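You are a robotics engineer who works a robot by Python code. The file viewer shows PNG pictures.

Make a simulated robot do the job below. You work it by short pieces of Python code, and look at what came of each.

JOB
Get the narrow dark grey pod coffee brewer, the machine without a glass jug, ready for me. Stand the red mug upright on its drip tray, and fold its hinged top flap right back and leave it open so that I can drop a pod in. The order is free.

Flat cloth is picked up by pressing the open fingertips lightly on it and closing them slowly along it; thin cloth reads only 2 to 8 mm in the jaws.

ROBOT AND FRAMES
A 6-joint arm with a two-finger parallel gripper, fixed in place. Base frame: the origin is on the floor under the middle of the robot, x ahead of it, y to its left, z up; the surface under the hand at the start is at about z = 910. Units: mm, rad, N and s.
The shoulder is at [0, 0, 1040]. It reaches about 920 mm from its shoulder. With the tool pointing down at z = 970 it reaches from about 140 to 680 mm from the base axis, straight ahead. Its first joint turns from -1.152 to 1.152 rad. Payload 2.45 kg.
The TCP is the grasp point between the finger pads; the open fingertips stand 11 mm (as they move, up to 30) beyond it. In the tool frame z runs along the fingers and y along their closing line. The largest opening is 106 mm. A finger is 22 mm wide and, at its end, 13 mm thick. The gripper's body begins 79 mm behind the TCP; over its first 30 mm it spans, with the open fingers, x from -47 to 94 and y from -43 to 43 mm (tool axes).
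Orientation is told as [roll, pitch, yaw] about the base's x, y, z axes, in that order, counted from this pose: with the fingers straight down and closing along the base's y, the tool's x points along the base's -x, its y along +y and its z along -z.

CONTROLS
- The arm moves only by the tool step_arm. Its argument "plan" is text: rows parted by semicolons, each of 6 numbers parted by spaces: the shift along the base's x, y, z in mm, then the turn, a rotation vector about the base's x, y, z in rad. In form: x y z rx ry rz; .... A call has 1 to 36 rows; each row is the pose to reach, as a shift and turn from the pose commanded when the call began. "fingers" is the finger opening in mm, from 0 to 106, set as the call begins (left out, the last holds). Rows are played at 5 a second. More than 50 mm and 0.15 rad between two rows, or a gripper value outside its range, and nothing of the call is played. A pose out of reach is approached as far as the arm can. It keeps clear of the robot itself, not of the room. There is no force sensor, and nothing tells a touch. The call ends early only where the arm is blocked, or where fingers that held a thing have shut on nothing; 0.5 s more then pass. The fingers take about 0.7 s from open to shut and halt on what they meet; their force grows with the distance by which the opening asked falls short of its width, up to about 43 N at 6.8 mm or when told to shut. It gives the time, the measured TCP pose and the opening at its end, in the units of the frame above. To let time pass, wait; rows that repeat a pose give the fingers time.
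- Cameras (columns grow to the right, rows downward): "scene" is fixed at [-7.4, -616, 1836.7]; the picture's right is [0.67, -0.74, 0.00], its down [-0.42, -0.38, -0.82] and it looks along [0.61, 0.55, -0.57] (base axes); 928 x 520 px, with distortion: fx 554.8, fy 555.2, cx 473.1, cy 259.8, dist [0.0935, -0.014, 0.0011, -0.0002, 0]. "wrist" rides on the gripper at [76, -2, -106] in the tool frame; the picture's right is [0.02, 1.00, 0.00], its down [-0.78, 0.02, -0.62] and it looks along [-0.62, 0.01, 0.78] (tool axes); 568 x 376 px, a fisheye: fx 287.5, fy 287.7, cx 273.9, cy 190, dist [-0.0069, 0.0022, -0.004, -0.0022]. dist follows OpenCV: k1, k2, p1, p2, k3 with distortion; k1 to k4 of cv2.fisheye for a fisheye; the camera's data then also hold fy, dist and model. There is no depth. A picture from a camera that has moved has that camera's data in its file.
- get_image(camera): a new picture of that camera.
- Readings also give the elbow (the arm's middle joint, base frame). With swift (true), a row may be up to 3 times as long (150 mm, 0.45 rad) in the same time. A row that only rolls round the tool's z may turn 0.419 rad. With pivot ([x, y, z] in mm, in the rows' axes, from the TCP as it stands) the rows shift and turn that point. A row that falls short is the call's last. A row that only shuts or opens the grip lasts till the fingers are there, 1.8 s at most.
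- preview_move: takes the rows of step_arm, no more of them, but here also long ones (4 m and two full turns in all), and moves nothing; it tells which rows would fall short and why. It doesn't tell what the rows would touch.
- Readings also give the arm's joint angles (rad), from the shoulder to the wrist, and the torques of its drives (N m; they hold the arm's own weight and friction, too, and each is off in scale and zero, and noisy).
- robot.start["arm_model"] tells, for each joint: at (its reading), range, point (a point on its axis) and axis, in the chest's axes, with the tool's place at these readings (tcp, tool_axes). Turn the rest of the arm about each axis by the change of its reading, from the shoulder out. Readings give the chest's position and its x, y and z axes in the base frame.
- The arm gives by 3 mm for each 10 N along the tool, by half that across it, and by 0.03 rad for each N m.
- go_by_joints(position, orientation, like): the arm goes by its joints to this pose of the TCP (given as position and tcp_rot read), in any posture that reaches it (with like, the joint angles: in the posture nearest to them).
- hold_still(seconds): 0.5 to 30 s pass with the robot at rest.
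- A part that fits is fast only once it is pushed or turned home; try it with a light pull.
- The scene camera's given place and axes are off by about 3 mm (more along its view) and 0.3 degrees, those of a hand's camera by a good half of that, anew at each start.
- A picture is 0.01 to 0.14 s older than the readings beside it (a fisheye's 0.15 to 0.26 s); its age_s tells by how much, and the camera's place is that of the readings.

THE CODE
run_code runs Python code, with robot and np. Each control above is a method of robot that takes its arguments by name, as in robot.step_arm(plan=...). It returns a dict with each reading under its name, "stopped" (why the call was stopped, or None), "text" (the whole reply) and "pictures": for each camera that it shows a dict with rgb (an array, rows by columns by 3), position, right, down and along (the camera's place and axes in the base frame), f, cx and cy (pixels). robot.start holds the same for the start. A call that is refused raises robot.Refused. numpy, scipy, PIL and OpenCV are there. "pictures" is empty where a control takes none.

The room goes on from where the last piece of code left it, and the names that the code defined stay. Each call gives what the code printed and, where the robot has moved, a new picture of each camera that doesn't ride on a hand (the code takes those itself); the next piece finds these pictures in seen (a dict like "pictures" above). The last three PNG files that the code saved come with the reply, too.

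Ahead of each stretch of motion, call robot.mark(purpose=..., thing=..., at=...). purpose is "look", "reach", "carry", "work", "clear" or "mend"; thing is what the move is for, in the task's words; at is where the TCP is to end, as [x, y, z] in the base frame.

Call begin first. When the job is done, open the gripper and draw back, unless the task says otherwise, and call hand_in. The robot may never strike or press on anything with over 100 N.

Request:
begin()

```text
The code runs in /workdir/runs/start0.
time: 0.0
position: [506.2, 83.1, 1228.4]
tcp_rot: [-0.001, -0.001, 0.002]
grip_width: 105.8
joint angles: [-0.164, 0.565, 0.0, 1.019, 0.0, 1.571, 0.164]
joint torques: [-0.77, -13.79, 2.33, -6.48, -0.08, -0.25, -0.23]
elbow: [167.2, 27.8, 1301.7]
chest position: [-0.4, 0.8, 1038.9]
chest axes: [[1.0, 0.0, 0.0], [0.0, 1.0, 0.0], [0.0, 0.0, 1.0]]
at 0 s; pictures: scene
```

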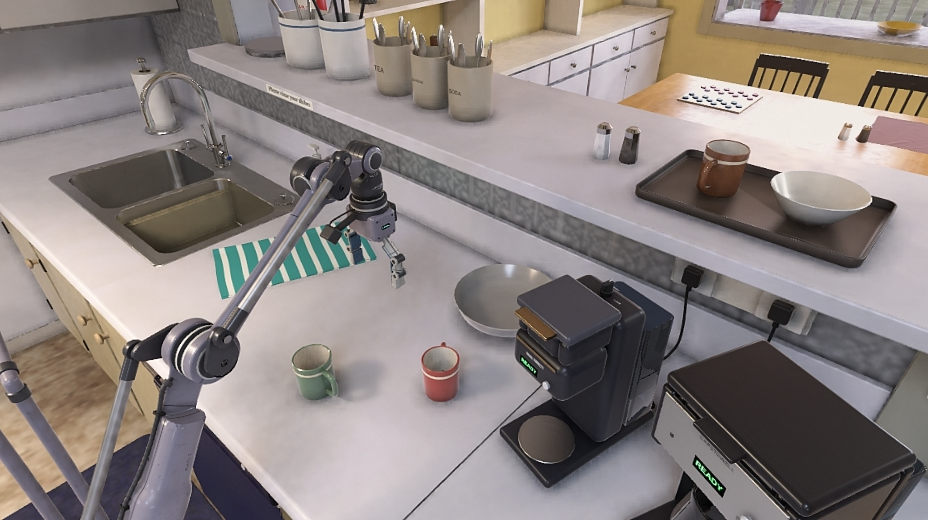

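```python
import cv2, json
from PIL import Image
print({k:(v if k not in('pictures',) else None) for k,v in robot.start.items()})
S=robot.get_image(camera='scene')['pictures']['scene']
W=robot.get_image(camera='wrist')['pictures']['wrist']
for P in (S,W): print({k:v for k,v in P.items() if k!='rgb'})
def crop(P,x0,y0,x1,y1,s,name,grid=True):
    im=P['rgb'] if isinstance(P,dict) else P
    c=cv2.resize(np.ascontiguousarray(im[y0:y1,x0:x1]),None,fx=s,fy=s,interpolation=cv2.INTER_CUBIC)
    if grid:
        st=20 if s<6 else 10
        for x in range((x0//st+1)*st,x1,st):
            X=int((x-x0+.5)*s-.5); cv2.line(c,(X,0),(X,8),(255,255,0),1); cv2.putText(c,str(x),(X-12,20),0,0.35,(255,255,0),1)
        for y in range((y0//st+1)*st,y1,st):
            Y=int((y-y0+.5)*s-.5); cv2.line(c,(0,Y),(8,Y),(255,255,0),1); cv2.putText(c,str(y),(10,Y+4),0,0.35,(255,255,0),1)
    Image.fromarray(c).save(name)
crop(S,480,250,700,500,5,'a.png')
crop(S,390,320,490,420,9,'b.png')
crop(W,0,0,568,376,2,'c.png')
```

```text
{'stopped': None, 'text': 'time: 0.0\nposition: [506.2, 83.1, 1228.4]\ntcp_rot: [-0.001, -0.001, 0.002]\ngrip_width: 105.8\njoint angles: [-0.164, 0.565, 0.0, 1.019, 0.0, 1.571, 0.164]\njoint torques: [-0.77, -13.79, 2.33, -6.48, -0.08, -0.25, -0.23]\nelbow: [167.2, 27.8, 1301.7]\nchest position: [-0.4, 0.8, 1038.9]\nchest axes: [[1.0, 0.0, 0.0], [0.0, 1.0, 0.0], [0.0, 0.0, 1.0]]', 'time': 0.0, 'position': [506.2, 83.1, 1228.4], 'tcp_rot': [-0.001, -0.001, 0.002], 'grip_width': 105.8, 'joint angles': [-0.164, 0.565, 0.0, 1.019, 0.0, 1.571, 0.164], 'joint torques': [-0.77, -13.79, 2.33, -6.48, -0.08, -0.25, -0.23], 'elbow': [167.2, 27.8, 1301.7], 'chest position': [-0.4, 0.8, 1038.9], 'chest axes': [[1.0, 0.0, 0.0], [0.0, 1.0, 0.0], [0.0, 0.0, 1.0]], 'pictures': None, 'arm_model':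 {'at': [-0.16424, 0.56618, 0.0, 1.01857, 0.0, 1.5708, 0.16424], 'range': [[-1.11701, 1.11701], [-0.90757, 1.46608], [0.0, 0.0], [0.48869, 2.9147], [-2.86234, 2.86234], [-2.00713, 2.00713], [-3.00197, 3.00197]], 'point': [[0.0, 0.0, -115.0], [0.0, 0.0, 0.0], [49.5, 8.2, 79.0], [165.1, 27.4, 263.3], [407.0, 67.4, 414.4], [505.7, 83.8, 414.4], [505.7, 83.8, 350.4]], 'axis': [[0.0, 0.0, -1.0], [0.0, 0.0, 0.0], [0.0, 0.0, 0.0], [0.0, 0.0, 0.0], [0.9866, 0.1635, 0.0], [-0.1635, 0.9865, -0.0001], [0.0, 0.0, -1.0]], 'slides': [False, False, False, False, False, False, False], 'tcp': [505.7, 83.8, 188.4], 'tool_axes': [[-1.0, 0.0001, 0.0], [0.0001, 1.0, 0.0], [0.0, 0.0, -1.0]]}}
{'position': array([  -7.4, -616. , 1836.7]), 'right': array([ 0.6683, -0.7439,  0.    ]), 'down': array([-0.4235, -0.3804, -0.8221]), 'along': array([ 0.6116,  0.5494, -0.5693]), 'f': 554.8, 'cx': 473.1, 'cy': 259.8, 'fy': 555.2, 'dist': array([ 0.0935, -0.014 ,  0.0011, -0.0002,  0.    ]), 'model': 'radial', 'age_s': 0.062}
{'position': array([ 430.2,   82. , 1335.4]), 'right': array([-2.170e-02,  9.998e-01,  6.000e-04]), 'down': array([0.7843, 0.0165, 0.6203]), 'along': array([ 0.62  ,  0.0139, -0.7845]), 'f': 287.5, 'cx': 273.9, 'cy': 190.0, 'fy': 287.7, 'dist': array([-0.0069,  0.0022, -0.004 , -0.0022]), 'model': 'fisheye', 'age_s': 0.21}
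at 0 s; pictures: a.png, b.png, c.png
```

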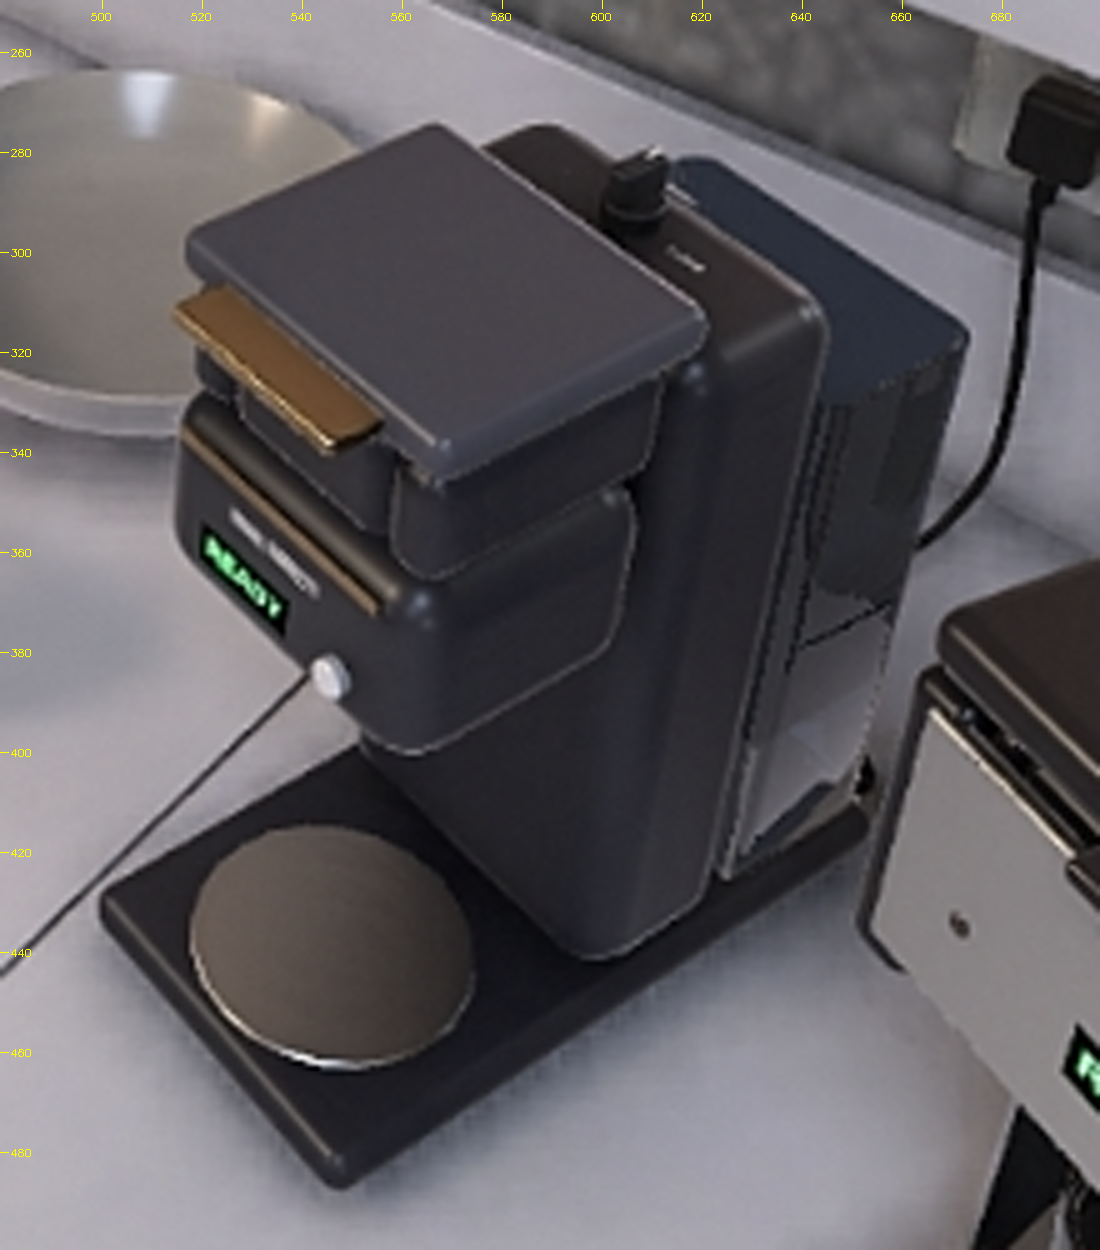

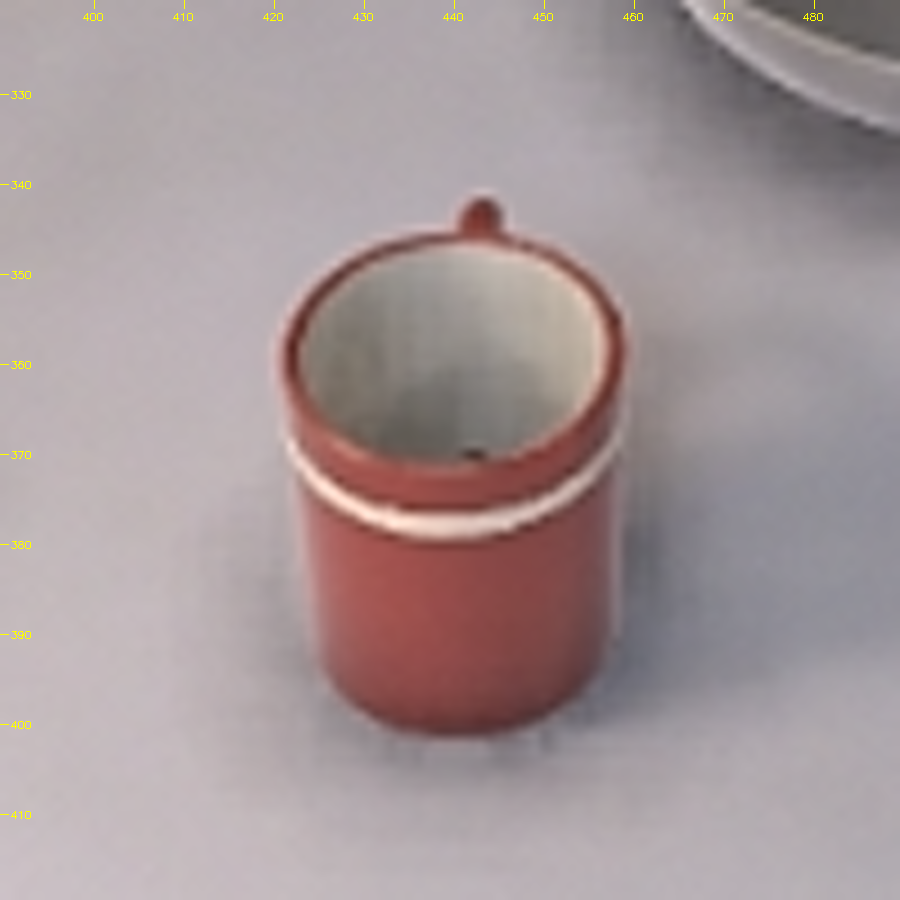

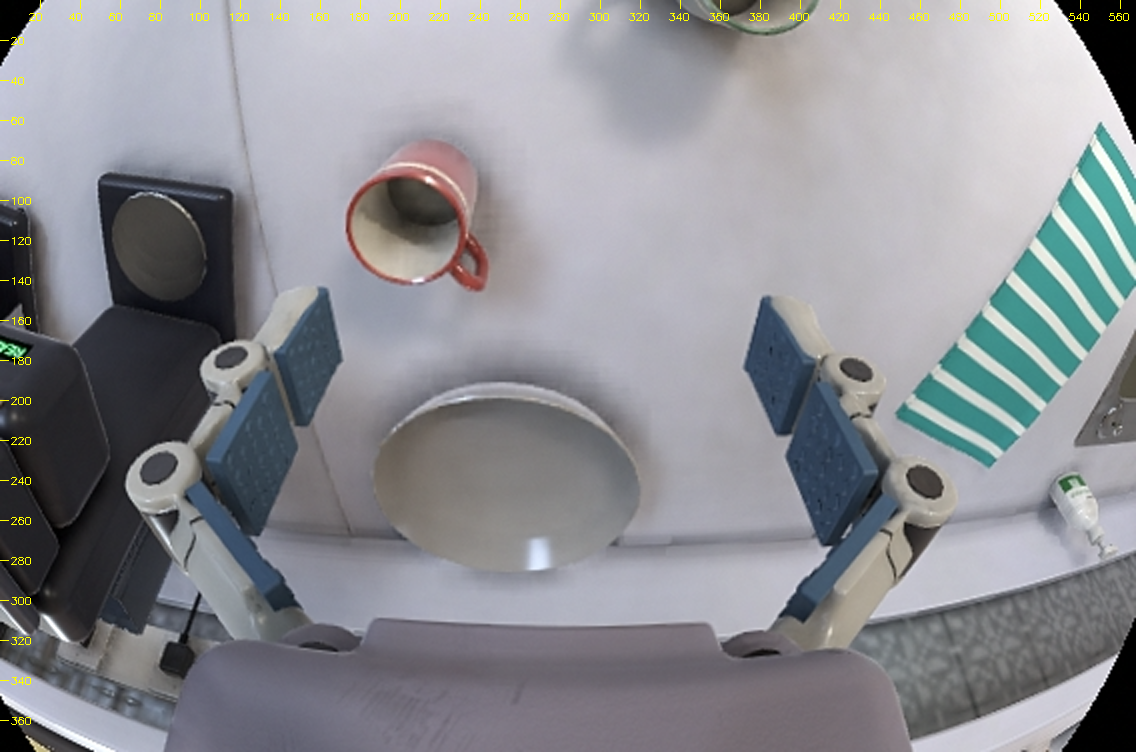

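```python
from scipy.optimize import least_squares
from scipy.spatial.transform import Rotation as Rot
np.set_printoptions(precision=3,suppress=True,linewidth=150)
def KK(P): return np.array([[P['f'],0,P['cx']],[0,P['fy'],P['cy']],[0,0,1.]])
def RR(P): return np.stack([P['right'],P['down'],P['along']],1)
def ray(P,uv):
    p=np.array(uv,float).reshape(-1,1,2)
    n=(cv2.fisheye.undistortPoints(p,KK(P),np.array(P['dist'],float)) if P['model']=='fisheye' else cv2.undistortPoints(p,KK(P),np.array(P['dist'],float))).reshape(-1,2)
    d=np.c_[n,np.ones(len(n))]@RR(P).T
    d/=np.linalg.norm(d,axis=1)[:,None]
    return d[0] if np.ndim(uv)==1 else d
def proj(P,X):
    X=np.array(X,float); c=(X.reshape(-1,3)-P['position'])@RR(P)
    if P['model']=='fisheye':
        r=np.hypot(c[:,0],c[:,1]); th=np.arctan2(r,c[:,2]); k=P['dist']
        td=th*(1+k[0]*th**2+k[1]*th**4+k[2]*th**6+k[3]*th**8)
        u=np.c_[P['f']*td*c[:,0]/r+P['cx'],P['fy']*td*c[:,1]/r+P['cy']]
    else:
        u=cv2.projectPoints(c,np.zeros(3),np.zeros(3),KK(P),np.array(P['dist'],float))[0].reshape(-1,2)
    return u[0] if X.ndim==1 else u
def onz(P,uv,z):
    d=ray(P,uv); return P['position']+d*(z-P['position'][2])/d[2]
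def tri(*obs):
    A=np.zeros((3,3));b=np.zeros(3)
    for P,uv in obs:
        d=ray(P,uv);M=np.eye(3)-np.outer(d,d);A+=M;b+=M@P['position']
    X=np.linalg.solve(A,b)
    return X,[np.round(proj(P,X)-uv,1) for P,uv in obs]
print('rim ctr',tri((S,(440,358.3)),(W,(203.5,112))))
print('disc ctr',tri((S,(546.2,438.5)),(W,(79.3,122.5))))
print('base FL',tri((S,(501,429)),(W,(115,95))))
print('base FR',tri((S,(547.5,483)),(W,(50,88))))
print('mug bottom near',onz(S,(441,401.5),910))
crop(W,160,55,260,155,9,'a.png')
crop(W,0,70,140,340,4,'b.png')
crop(S,280,130,430,300,6,'c.png')
```

```text
rim ctr (array([ 569.809,   -3.435, 1005.012]), [array([-0.4,  0.3]), array([-0.2,  0.8])])
disc ctr (array([ 602.216, -257.024,  936.924]), [array([-0.3,  0.4]), array([-0.1,  0.5])])
base FL (array([ 564.664, -173.804,  927.496]), [array([-1. ,  0.9]), array([-0.4,  1.6])])
base FR (array([ 530.109, -311.274,  931.4  ]), [array([-0.5,  0.5]), array([-0.1,  0.7])])
mug bottom near [547.787 -25.233 910.   ]
at 0 s; pictures: a.png, b.png, c.png
```

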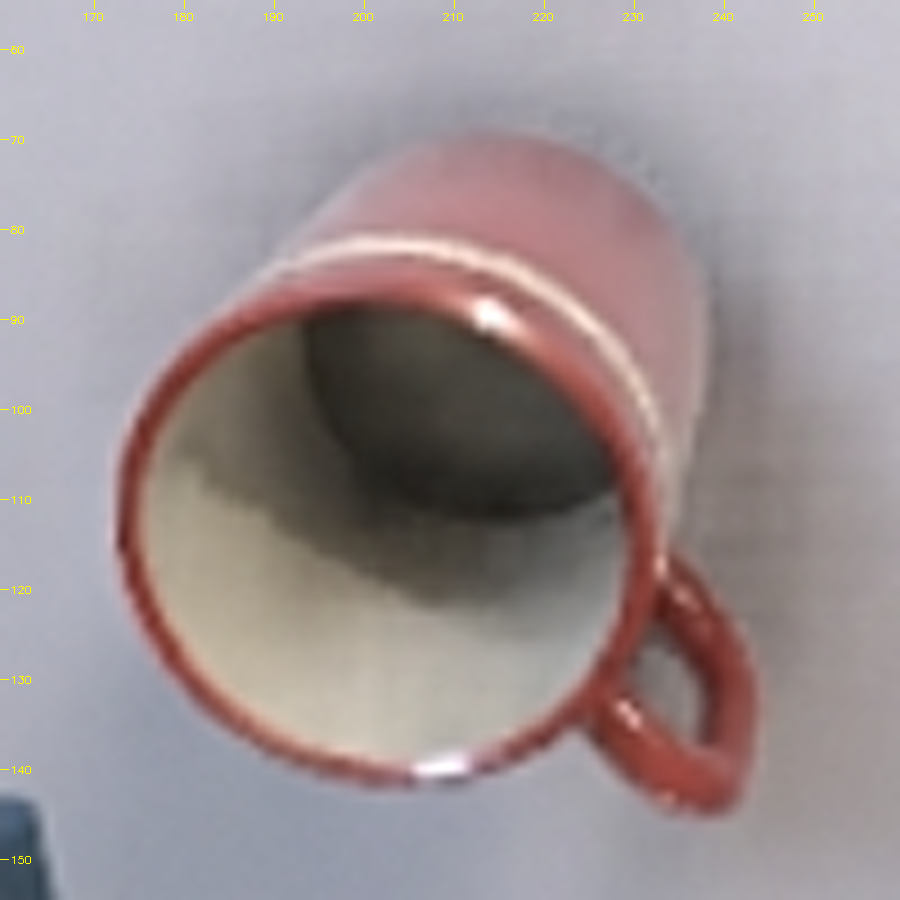

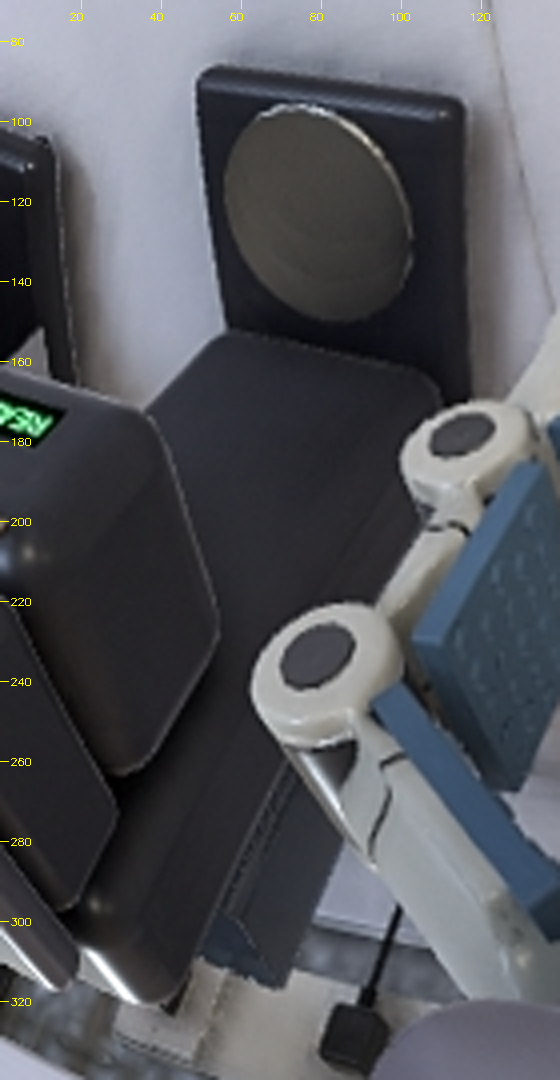

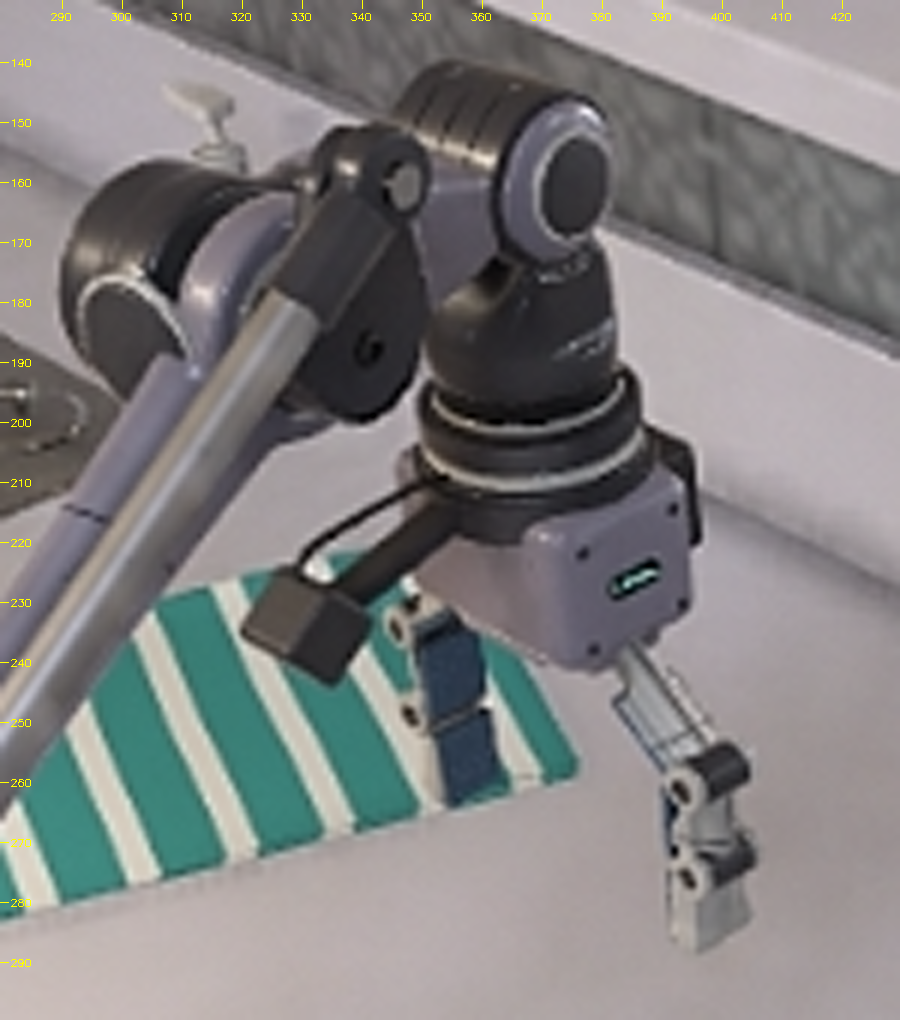

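```python
# circle fits
def fitcirc(obs,x0):
    def f(p):
        r=[]
        for P,pts in obs:
            for uv in pts:
                X=onz(P,uv,p[2]); dist=np.linalg.norm(X-P['position'])
                r.append((np.hypot(*(X[:2]-p[:2]))-p[3])*P['f']/dist)
        return r
    s=least_squares(f,x0); return s.x,np.round(s.fun,1)
def cp(x0,y0,s,pts): return [((x+.5)/s-.5+x0,(y+.5)/s-.5+y0) for x,y in pts]
rimS=cp(390,320,9,[(280,358),(628,345),(450,231),(330,270),(580,262),(450,474),(330,435),(580,430)])
rimW=cp(160,55,9,[(116,520),(170,680),(400,786),(560,735),(661,530),(600,390),(370,283),(190,355)])
print('rim',fitcirc([(S,rimS),(W,rimW)],[570,-3,1005,40]))
dS=cp(480,250,5,[(190,935),(315,824),(474,955),(345,1066),(230,1020),(440,875),(225,855),(440,1032)])
dW=cp(0,70,4,[(224,190),(300,103),(412,235),(335,322),(385,160),(255,275)])
print('disc',fitcirc([(S,dS),(W,dW)],[602,-257,937,50]))
# base right side bottom edge on the counter
a=onz(S,cp(480,250,5,[(355,1186)])[0],912);b=onz(S,cp(480,250,5,[(865,835)])[0],912);print(a,b,np.degrees(np.arctan2(*(b-a)[1::-1])))
a=onz(S,cp(480,250,5,[(103,925)])[0],912);b=onz(S,cp(480,250,5,[(325,1183)])[0],912);print(a,b,np.degrees(np.arctan2(*(a-b)[1::-1])))
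crop(S,505,265,625,365,10,'a.png')
crop(S,505,325,625,425,10,'b.png')
crop(S,570,260,690,360,10,'c.png')
```

```text
rim (array([ 571.757,   -4.878, 1006.669,   39.229]), array([ 1.2, -0.2, -0.5,  0.6, -0.4,  0.5,  0.3, -0. ,  0.1,  0.9,  0. , -0.4,  0.3, -0.2, -0.7, -0.8]))
disc (array([ 601.722, -256.888,  941.523,   54.322]), array([-0.1,  0.2, -0.1,  0.3,  0.4,  0.4,  0. , -0.2, -0.4,  0.1, -0.2, -0.1, -0.3, -0. ]))
[ 540.755 -313.381  912.   ] [ 812.053 -375.92   912.   ] -12.98102731820389
[ 566.053 -173.721  912.   ] [ 534.349 -304.648  912.   ] 76.38792476519511
at 0 s; pictures: a.png, b.png, c.png
```

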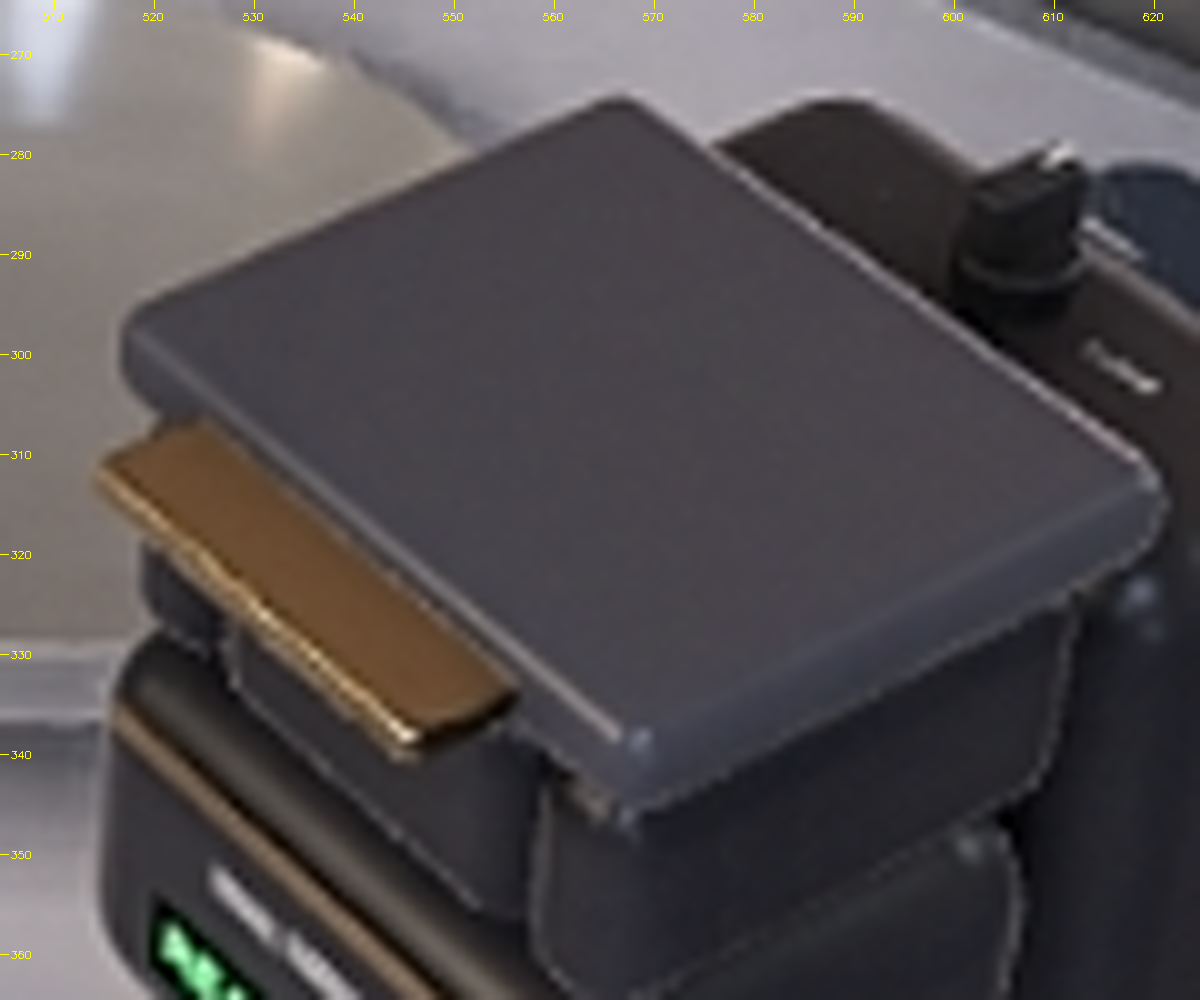

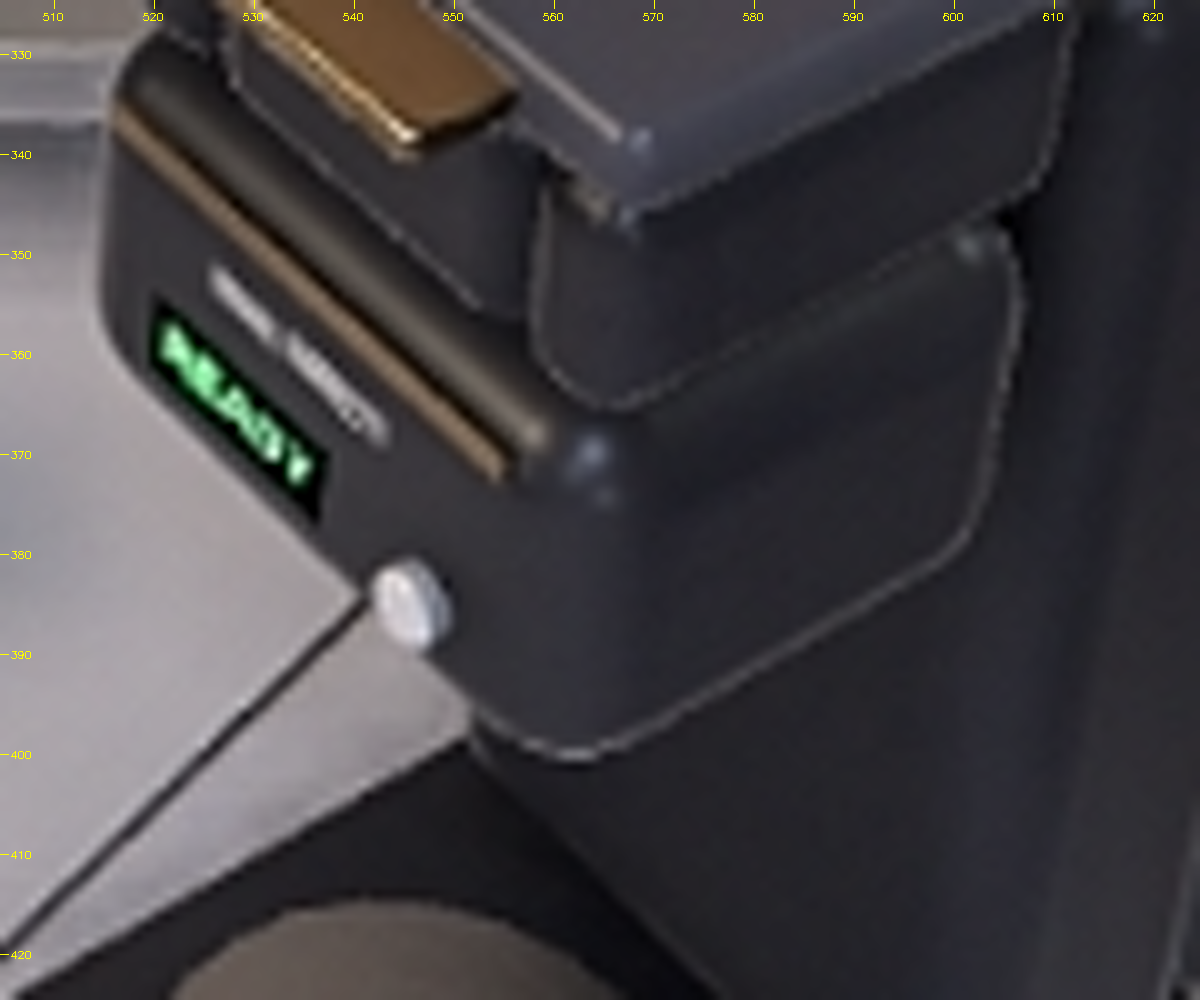

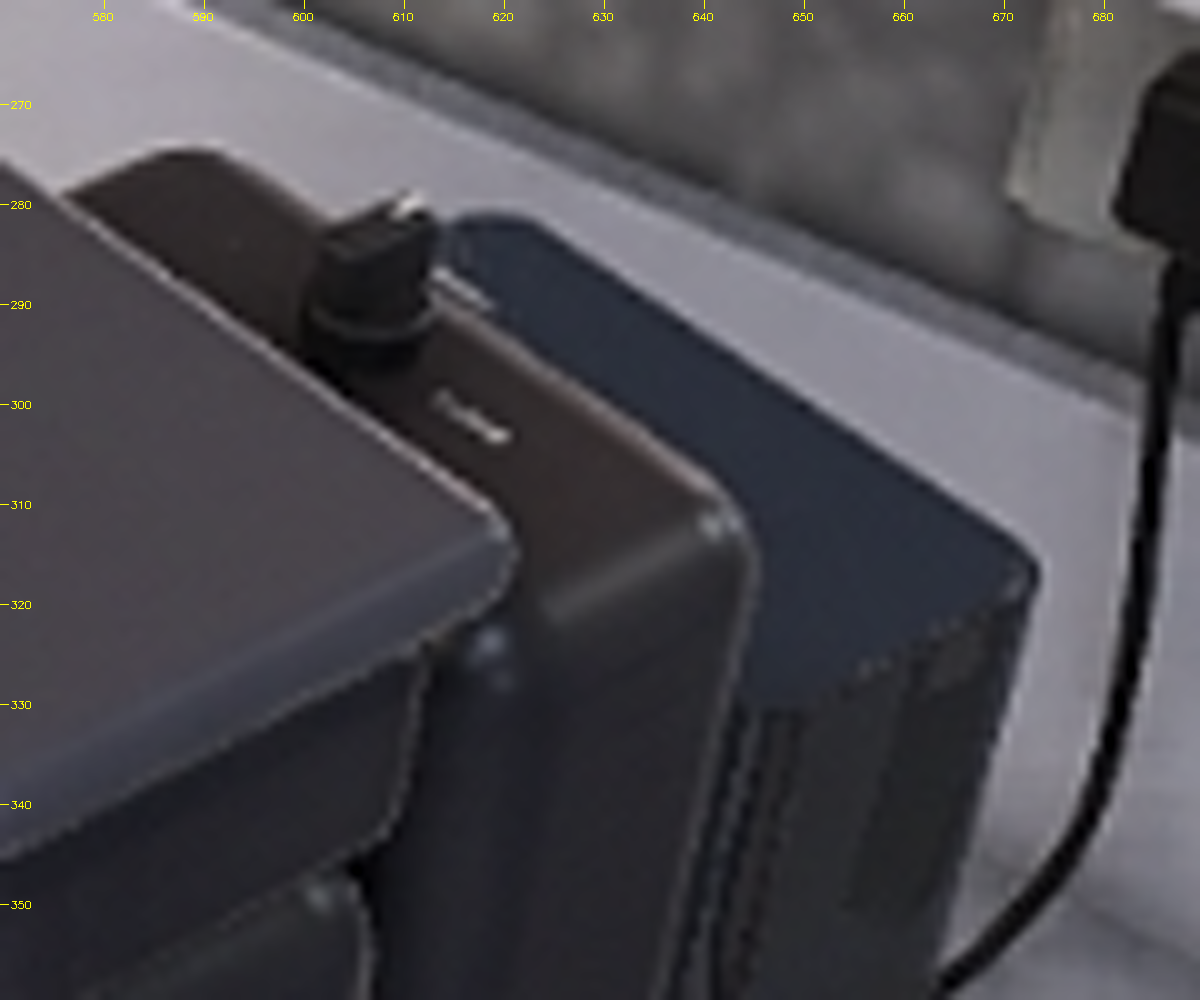

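```python
yawB=np.radians(-13.3); O=np.array([601.7,-256.9,0])
U=np.array([np.cos(yawB),np.sin(yawB),0]);V=np.array([-np.sin(yawB),np.cos(yawB),0]);Z=np.array([0,0,1.])
def B(u,v,z): return O+u*U+v*V+z*Z
def toB(X): X=np.array(X)-O; return np.array([X@U,X@V,X[...,2]]).T
def sym(P,l,r):
    f=lambda p:np.r_[proj(P,B(p[0],p[1],p[2]))-l,proj(P,B(p[0],-p[1],p[2]))-r]
    s=least_squares(f,[0,50,1200]);return s.x,np.round(s.fun,1)
def onv(P,uv,v):
    d=ray(P,uv);t=(v-(P['position']-O)@V)/(d@V);return toB(P['position']+t*d)
def onu(P,uv,u):
    d=ray(P,uv);t=(u-(P['position']-O)@U)/(d@U);return toB(P['position']+t*d)
q=lambda *p:cp(505,265,10,p)
print('tab front top',sym(S,*q((95,462),(412,738))))
print('tab back top',sym(S,*q((200,415),(520,688))))
print('flap front top',sym(S,*q((120,315),(640,738))))
print('flap back top',sym(S,*q((622,88),(1165,475))))
q2=lambda *p:cp(505,325,10,p)
print('stripe',sym(S,*q2((115,115),(505,470))))
print('head bottom front',sym(S,*q2((100,350),(560,775))))
q3=lambda *p:cp(570,260,10,p)
print('column top back',sym(S,*q3((195,135),(765,515))))
print('tank top back',sym(S,*q3((500,200),(1060,565))))
print('base front',sym(S,(500,429),(548,483)))
print('head bottom side', onv(S,q2((800,650))[0],-62), onv(W,(45,205),62),onv(W,(54,228),62))
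print('flap rear L in wrist',onv(W,(15,317),65),onv(W,(19,313),65),onv(W,(0,290),65),onv(W,(0,301),65))
print('column top L in wrist',onv(W,(30,316),65))
print('col front bottom',toB(onz(W,(80,157),934)),toB(onz(S,(572,421),934)))
print('button',onu(S,(545,385.5),-58))
print('knob',onv(S,(606.5,290),0),onv(S,(606.5,282),0))
print('mug handle',tri((S,(443,342.5)),(W,(240,142))))
print('green mug',onz(S,(311.5,357.5),1003), onz(S,(335,385),970))
print('bowl',tri((S,(510,295)),(W,(253,240))), [onz(W,p,965) for p in [(187,235),(320,245),(250,198),(260,285)]])
print('other machine',[onz(S,p,1270) for p in [(668,374),(765,342),(915,455),(822,513)]], onz(W,(12,104),930))
print('counter edge',onz(S,(205,425),910),onz(S,(290,515),910),onz(S,(100,315),910))
```

```text
tab front top (array([ -63.302,   38.842, 1259.68 ]), array([-0.1,  0.1,  0.1, -0.1]))
tab back top (array([ -41.533,   39.036, 1258.907]), array([-0.2,  0.2,  0.2, -0.2]))
flap front top (array([ -39.511,   62.056, 1264.45 ]), array([ 0.1, -0.1, -0.1,  0.1]))
flap back top (array([  72.332,   62.797, 1263.405]), array([-0.1,  0.2,  0.1, -0.1]))
stripe (array([ -46.723,   49.542, 1188.588]), array([-0.1,  0.1,  0.1, -0.1]))
head bottom front (array([ -37.496,   59.659, 1120.808]), array([ 0.4, -0.4, -0.3,  0.4]))
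column top back (array([ 133.154,   65.486, 1237.95 ]), array([ 0.1, -0.2, -0.1,  0.2]))
tank top back (array([ 223.344,   65.718, 1184.34 ]), array([-0.,  0.,  0., -0.]))
base front (array([-56.307,  70.586, 933.279]), array([ 0.1, -0.1, -0.1,  0.1]))
head bottom side [  15.147  -62.    1120.591] [   5.975   62.    1130.63 ] [  49.726   62.    1129.229]
flap rear L in wrist [  61.737   65.    1264.693] [  66.198   65.    1256.303] [  14.2    65.   1256.23] [  22.626   65.    1265.618]
column top L in wrist [  91.829   65.    1246.538]
col front bottom [ 77.419 -10.694 934.   ] [ 73.29    4.268 934.   ]
button [ -58.     -41.749 1156.893]
knob [ 107.099    0.    1251.844] [ 103.582    0.    1270.423]
mug handle (array([622.471,  39.42 , 986.671]), [array([-0.1,  0.1]), array([-0. ,  0.1])])
green mug [ 396.851  200.436 1003.   ] [398.64  129.949 970.   ]
bowl (array([868.648,  50.54 , 958.222]), [array([-1.4,  3.5]), array([0.3, 4.7])]) [array([839.027, -79.516, 965.   ]), array([860.02, 183.04, 965.  ]), array([740.94 ,  48.703, 965.   ]), array([1007.179,   62.11 ,  965.   ])]
other machine [array([ 575.796, -450.495, 1270.   ]), array([ 728.842, -522.96 , 1270.   ]), array([ 648.478, -708.391, 1270.   ]), array([ 499.4 , -654.21, 1270.  ])] [ 542.238 -440.275  930.   ]
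counter edge [193.612 290.119 910.   ] [198.319  -4.318 910.   ] [190.482 807.717 910.   ]
at 0 s; pictures: none, as the robot has not moved
```

```python
R0=np.diag([-1.,1,-1])
def ori(tilt,yaw): return (Rot.from_euler('z',yaw,degrees=True)*Rot.from_euler('y',-tilt,degrees=True)).as_matrix()@R0
cmd=[np.array([505.9,83.5,1228.4]),R0.copy()]
def ony(P,uv,y):
    d=ray(P,uv); return P['position']+d*(y-P['position'][1])/d[1]
p0=np.array(robot.start['position'])
for nm,pts,y in (('R',[(326,289),(342,357),(304,425),(282,352),(271,370),(297,445),(258,534),(219,455)],-53),('L',[(762,298),(744,365),(778,434),(806,361),(818,382),(787,457),(822,545),(866,469)],53)):
    print(nm,[np.round(R0.T@(ony(W,uv,p0[1]+y)-p0),0)[[0,2]].tolist() for uv in cp(0,0,2,pts)])
M=np.array([571.5,-4.7])
for uv,z in [((241,144.3),988),((241,144.3),980),((243.5,133),955),((234,117),930)]:
    X=onz(W,uv,z)[:2]-M; print(np.hypot(*X),np.degrees(np.arctan2(X[1],X[0])))
from scipy.interpolate import PchipInterpolator, CubicSpline
def path(wps,v=130,w=35,n=None,spl=PchipInterpolator):
    # wps rows: x y z tilt yaw ; eased, through the waypoints
    wps=np.array(wps,float); d=np.diff(wps,axis=0)
    seg=np.maximum(np.linalg.norm(d[:,:3],axis=1)/v,np.linalg.norm(d[:,3:],axis=1)/w)
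    s=np.r_[0,np.cumsum(seg)]
    n=n or int(np.ceil(s[-1]*5*1.3))+1
    t=np.linspace(0,1,401); vel=np.minimum(1,np.minimum(t/.2,(1-t)/.3)); pos=np.cumsum(vel);pos/=pos[-1]
    return spl(s,wps)(np.interp(np.arange(1,n+1)/n,t,pos)*s[-1])
def rows(ps):
    return '; '.join(' '.join('%.4f'%x for x in np.r_[p[:3]-cmd[0],Rot.from_matrix(ori(p[3],p[4])@cmd[1].T).as_rotvec()]) for p in ps)
cur=np.r_[cmd[0],0,0]
def run(ps,fingers=None):
    global cur
    kw={} if fingers is None else {'fingers':fingers}
    r=robot.step_arm(plan=rows(ps),**kw)
    cur=np.array(ps[-1]);cmd[0]=cur[:3].copy();cmd[1]=ori(cur[3],cur[4])
    print(r['text']);print('stopped',r['stopped'],'cmd',cur)
    return r
test=[[500,-8,1050,60,3],[567,-5,974,60,3],[540,-20,1020,60,0],[*B(-120,60,1020),60,-10],[*B(-100,0,1020),60,-10],[*B(-4,0,1004),60,-10],[*B(-100,0,1020),60,-10],[*B(-125,0,1150),70,-13.3],[*B(-115,0,1240),75,-13.3],[*B(-76,0,1240),75,-13.3],[*B(-40,0,1335),75,-13.3],[*B(30,0,1375),75,-13.3],[*B(90,0,1365),75,-13.3]]
print(robot.preview_move(plan=rows(np.array(test)))['text'])
```

```text
R [[12.0, 8.0], [-9.0, 9.0], [-6.0, -20.0], [13.0, -20.0], [13.0, -26.0], [-7.0, -26.0], [-6.0, -51.0], [15.0, -50.0]]
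L [[10.0, 10.0], [-11.0, 11.0], [-9.0, -18.0], [12.0, -19.0], [13.0, -26.0], [-9.0, -25.0], [-8.0, -50.0], [13.0, -50.0]]
70.39220603082809 40.35435865517673
73.28993311437367 37.516621011139854
70.14603508379302 41.12591506387554
48.04087465904259 38.08465173976159
every row is in reach
at 0 s; pictures: scene
```

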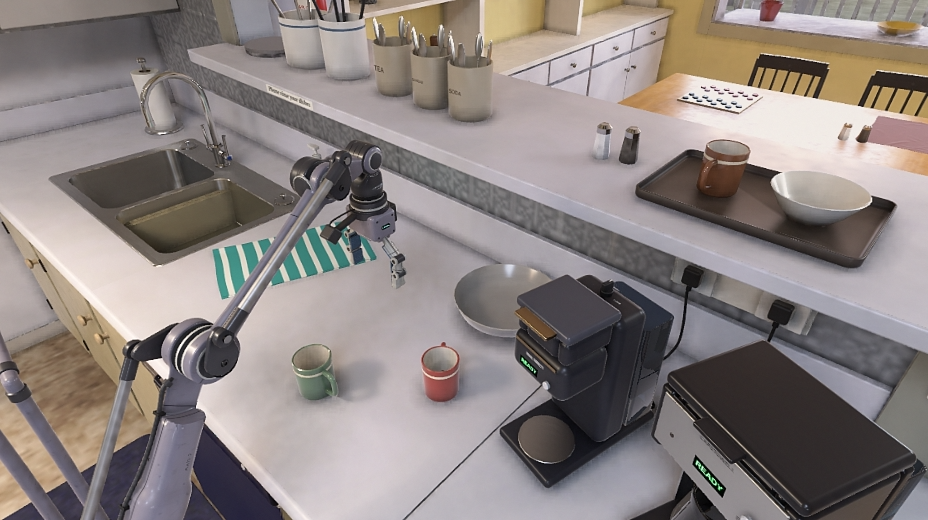

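```python
G=np.array([568.5,-4.9,975,60,3])
robot.mark(purpose='reach',thing='red mug',at=G[:3].tolist())
ps=path([cur,[495,25,1125,35,2],[512,-7.9,1030,60,3]],v=170,w=42)
print(len(ps),np.abs(np.diff(ps,axis=0)).max(0)); print(robot.preview_move(plan=rows(ps))['text'])
r=run(ps,106)
W1=robot.get_image(camera='wrist')['pictures']['wrist']
def circ(c,r,z): 
    a=np.linspace(0,2*np.pi,60); return np.c_[c[0]+r*np.cos(a),c[1]+r*np.sin(a),np.full(60,z)]
def over(P,lines,box,s,name):
    x0,y0,x1,y1=box
    crop(P,x0,y0,x1,y1,s,name); c=np.array(Image.open(name))
    for L in lines:
        u=(proj(P,L)-[x0,y0]+.5)*s-.5
        for p in u.reshape(-1,2): cv2.circle(c,(int(round(p[0])),int(round(p[1]))),1,(0,255,0),-1)
    Image.fromarray(c).save(name)
over(W1,[circ(M,39.2,1006.5),circ(M,39.2,910),circ(O,54,941)],(0,0,568,376),2,'a.png')
```

```text
11 [ 5.153 12.721 27.091  7.29   0.445]
every row is in reach
time: 2.7
position: [510.6, -9.3, 1029.5]
tcp_rot: [0.003, -1.052, 0.053]
grip_width: 105.8
joint angles: [0.059, 0.059, 0.0, 2.384, 0.199, 0.531, -0.229]
joint torques: [-1.06, -7.9, 2.41, -7.34, -0.08, -1.42, -0.14]
elbow: [17.4, 1.9, 1351.5]
joints allow a turn about the tool's z of: [3.142, -2.793]
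chest position: [-0.4, 0.8, 1038.9]
chest axes: [[1.0, 0.0, 0.0], [0.0, 1.0, 0.0], [0.0, 0.0, 1.0]]
stopped None cmd [ 512.    -7.9 1030.    60.     3. ]
at 3 s; pictures: scene, a.png
```

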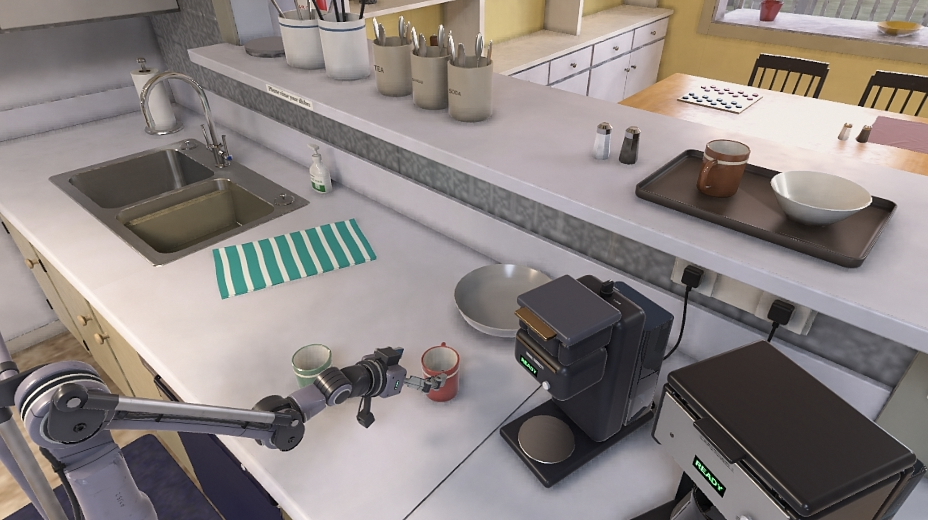

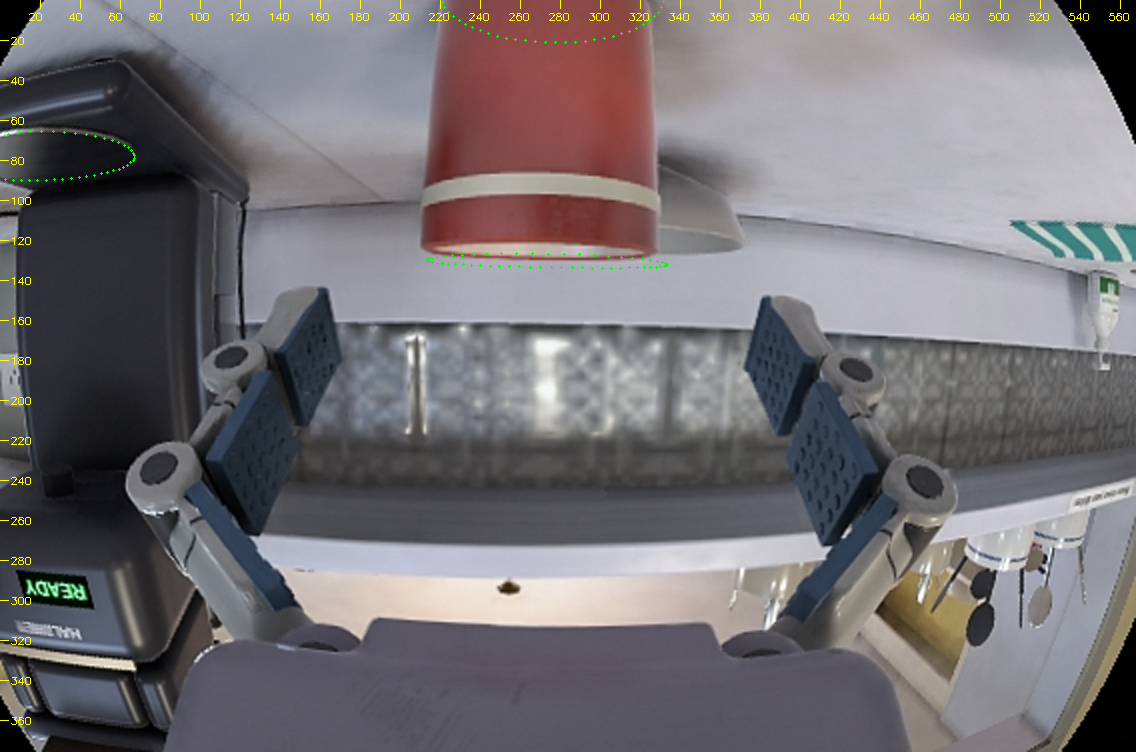

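```python
print('spout',onv(W1,(28,233),0),onu(W1,(28,233),0),onu(W1,(30,247),0))
print('col front',toB(onz(W1,(80,88),934)))
print('stripe L end',toB(tri((W1,(67.5,333)),(S,(516,336)))[0]))
G=np.array([569,-6,974.5,60,3])
ps=path([cur,[543,-7,996,60,3],G],v=90)
print(len(ps))
r=run(ps)
r=run(np.array([G]),68)
W2=robot.get_image(camera='wrist')['pictures']['wrist']
S2=robot.get_image(camera='scene')['pictures']['scene']
over(W2,[circ(M,39.2,1006.5),circ(M,39.2,910),circ(O,54,941)],(0,0,568,376),2,'a.png')
crop(S2,340,310,490,450,7,'b.png')
```

```text
spout [   6.889   -0.    1099.299] [   0.       4.595 1097.237] [   0.       3.779 1112.425]
col front [111.495  30.327 934.   ]
stripe L end [ -44.789   50.921 1185.51 ]
7
time: 4.6
position: [569.4, -5.7, 974.0]
tcp_rot: [0.003, -1.048, 0.054]
grip_width: 105.8
joint angles: [0.045, 0.389, 0.0, 2.571, 0.175, 0.531, -0.201]
joint torques: [-0.97, -11.01, 2.13, -5.54, -0.05, -1.58, -0.13]
elbow: [119.5, -7.5, 1330.0]
joints allow a turn about the tool's z of: [3.142, -2.793]
chest position: [-0.4, 0.8, 1038.9]
chest axes: [[1.0, 0.0, 0.0], [0.0, 1.0, 0.0], [0.0, 0.0, 1.0]]
stopped None cmd [569.   -6.  974.5  60.    3. ]
time: 5.3
position: [568.9, -5.7, 974.7]
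tcp_rot: [0.003, -1.051, 0.053]
grip_width: 77.9
joint angles: [0.044, 0.389, 0.0, 2.569, 0.175, 0.529, -0.199]
joint torques: [-0.51, -11.65, 2.12, -5.17, -0.06, -0.91, -0.18]
elbow: [119.5, -7.5, 1330.0]
joints allow a turn about the tool's z of: [3.142, -2.793]
chest position: [-0.4, 0.8, 1038.9]
chest axes: [[1.0, 0.0, 0.0], [0.0, 1.0, 0.0], [0.0, 0.0, 1.0]]
stopped None cmd [569.   -6.  974.5  60.    3. ]
at 5 s; pictures: scene, a.png, b.png
```

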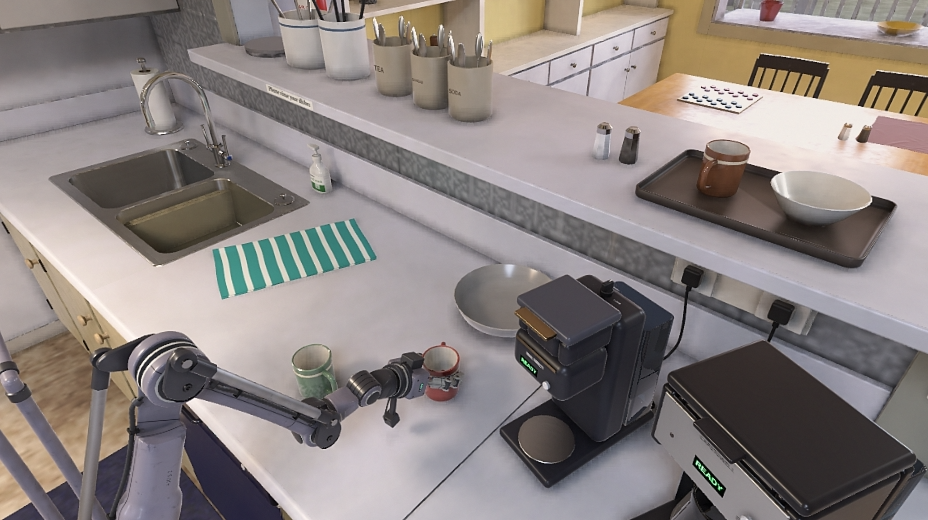

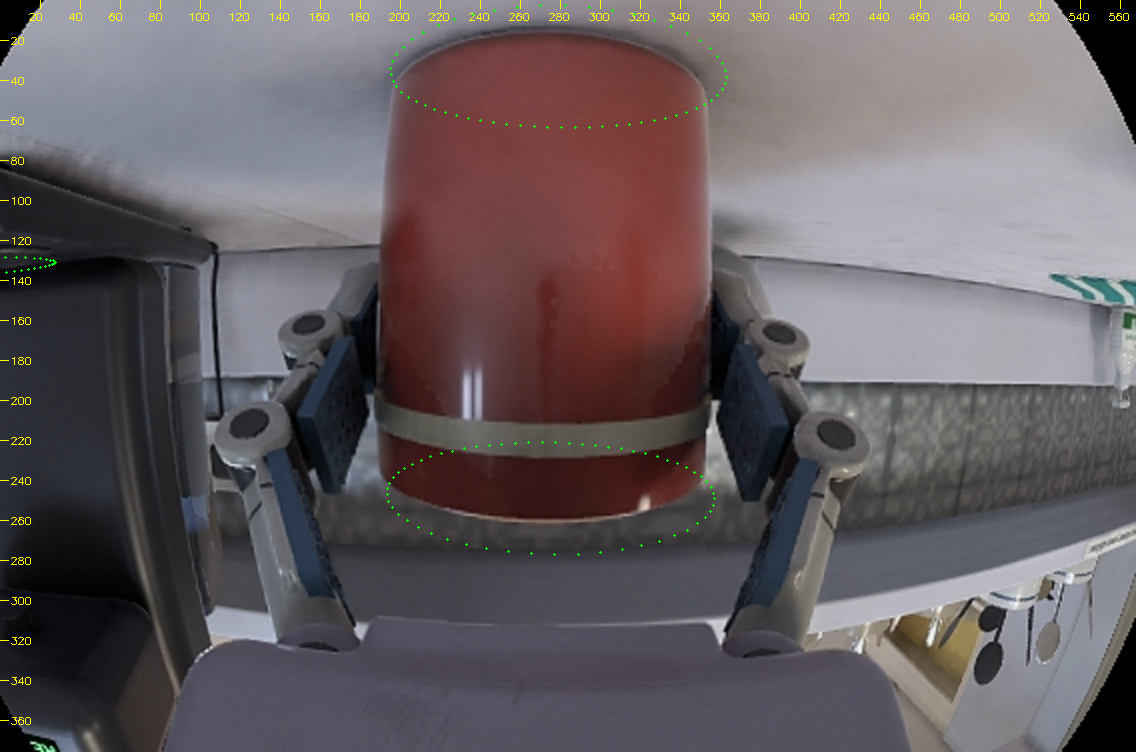

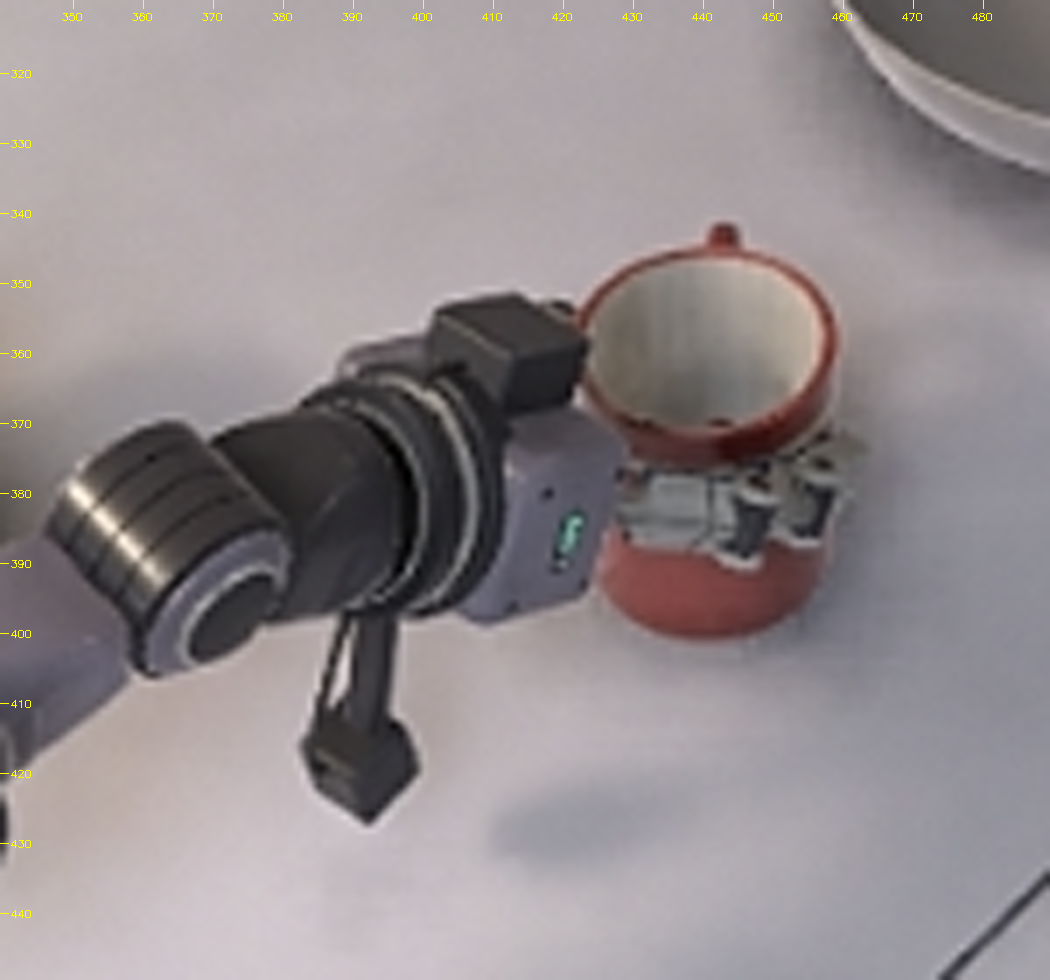

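```python
Rt=cmd[1];pt=cmd[0]
def symT(P,l,r):
    f=lambda p:np.r_[proj(P,pt+Rt@[p[0],p[1],p[2]])-l,proj(P,pt+Rt@[p[0],-p[1],p[2]])-r]
    s=least_squares(f,[-50,20,-120]);return s.x,np.round(s.fun,1)
q=lambda *p:cp(340,310,7,p)
print(symT(S2,*q((512,293),(587,340))),symT(S2,*q((430,313),(512,362))))
# head's lower front edge and button in the tool frame at the place pose
for dz in (0,12):
  for nm,X in (('edge',B(-46,0,1120)),('btn',B(-58,-42,1148)),('spout',B(-10,0,1097))):
    print(dz,nm,ori(60,-10).T@(X-B(-3,0,1005+dz)))
# the mug, from both wrist pictures
print('bottom front',[onz(W2,(274,15.5),z) for z in (908,910,912)])
d=ray(W2,(272,260.5));print('rim front',[W2['position']+d*(x-W2['position'][0])/d[0] for x in (532,534,536)])
a=ray(W2,(190,170));b=ray(W2,(356,170));ang=np.arctan2(b[1],b[0])-np.arctan2(a[1],a[0]);print('dist',39/np.sin(ang/2),W2['position'])
over(W1,[circ(O,54,941),circ(O,54,938)],(0,20,130,120),8,'a.png')
crop(W1,0,220,130,376,7,'b.png')
```

```text
(array([-47.989,  14.467, -99.148]), array([-0.,  0.,  0., -0.])) (array([ -46.027,   15.342, -132.133]), array([ 0.1, -0.1, -0.1,  0.1]))
0 edge [-78.129   2.475 -94.677]
0 btn [ -95.178  -38.764 -121.146]
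0 spout [-76.18    0.403 -52.052]
12 edge [-67.736   2.475 -88.677]
12 btn [ -84.786  -38.764 -115.146]
12 spout [-65.788   0.403 -46.052]
bottom front [array([547.838,  -8.572, 908.   ]), array([543.78 ,  -8.805, 910.   ]), array([539.723,  -9.039, 912.   ])]
rim front [array([532.   ,  -8.634, 999.965]), array([ 534.   ,   -8.5  , 1000.803]), array([ 536.   ,   -8.367, 1001.641])]
dist 136.63325593299362 [439.7 -14.8 961.3]
at 5 s; pictures: a.png, b.png
```

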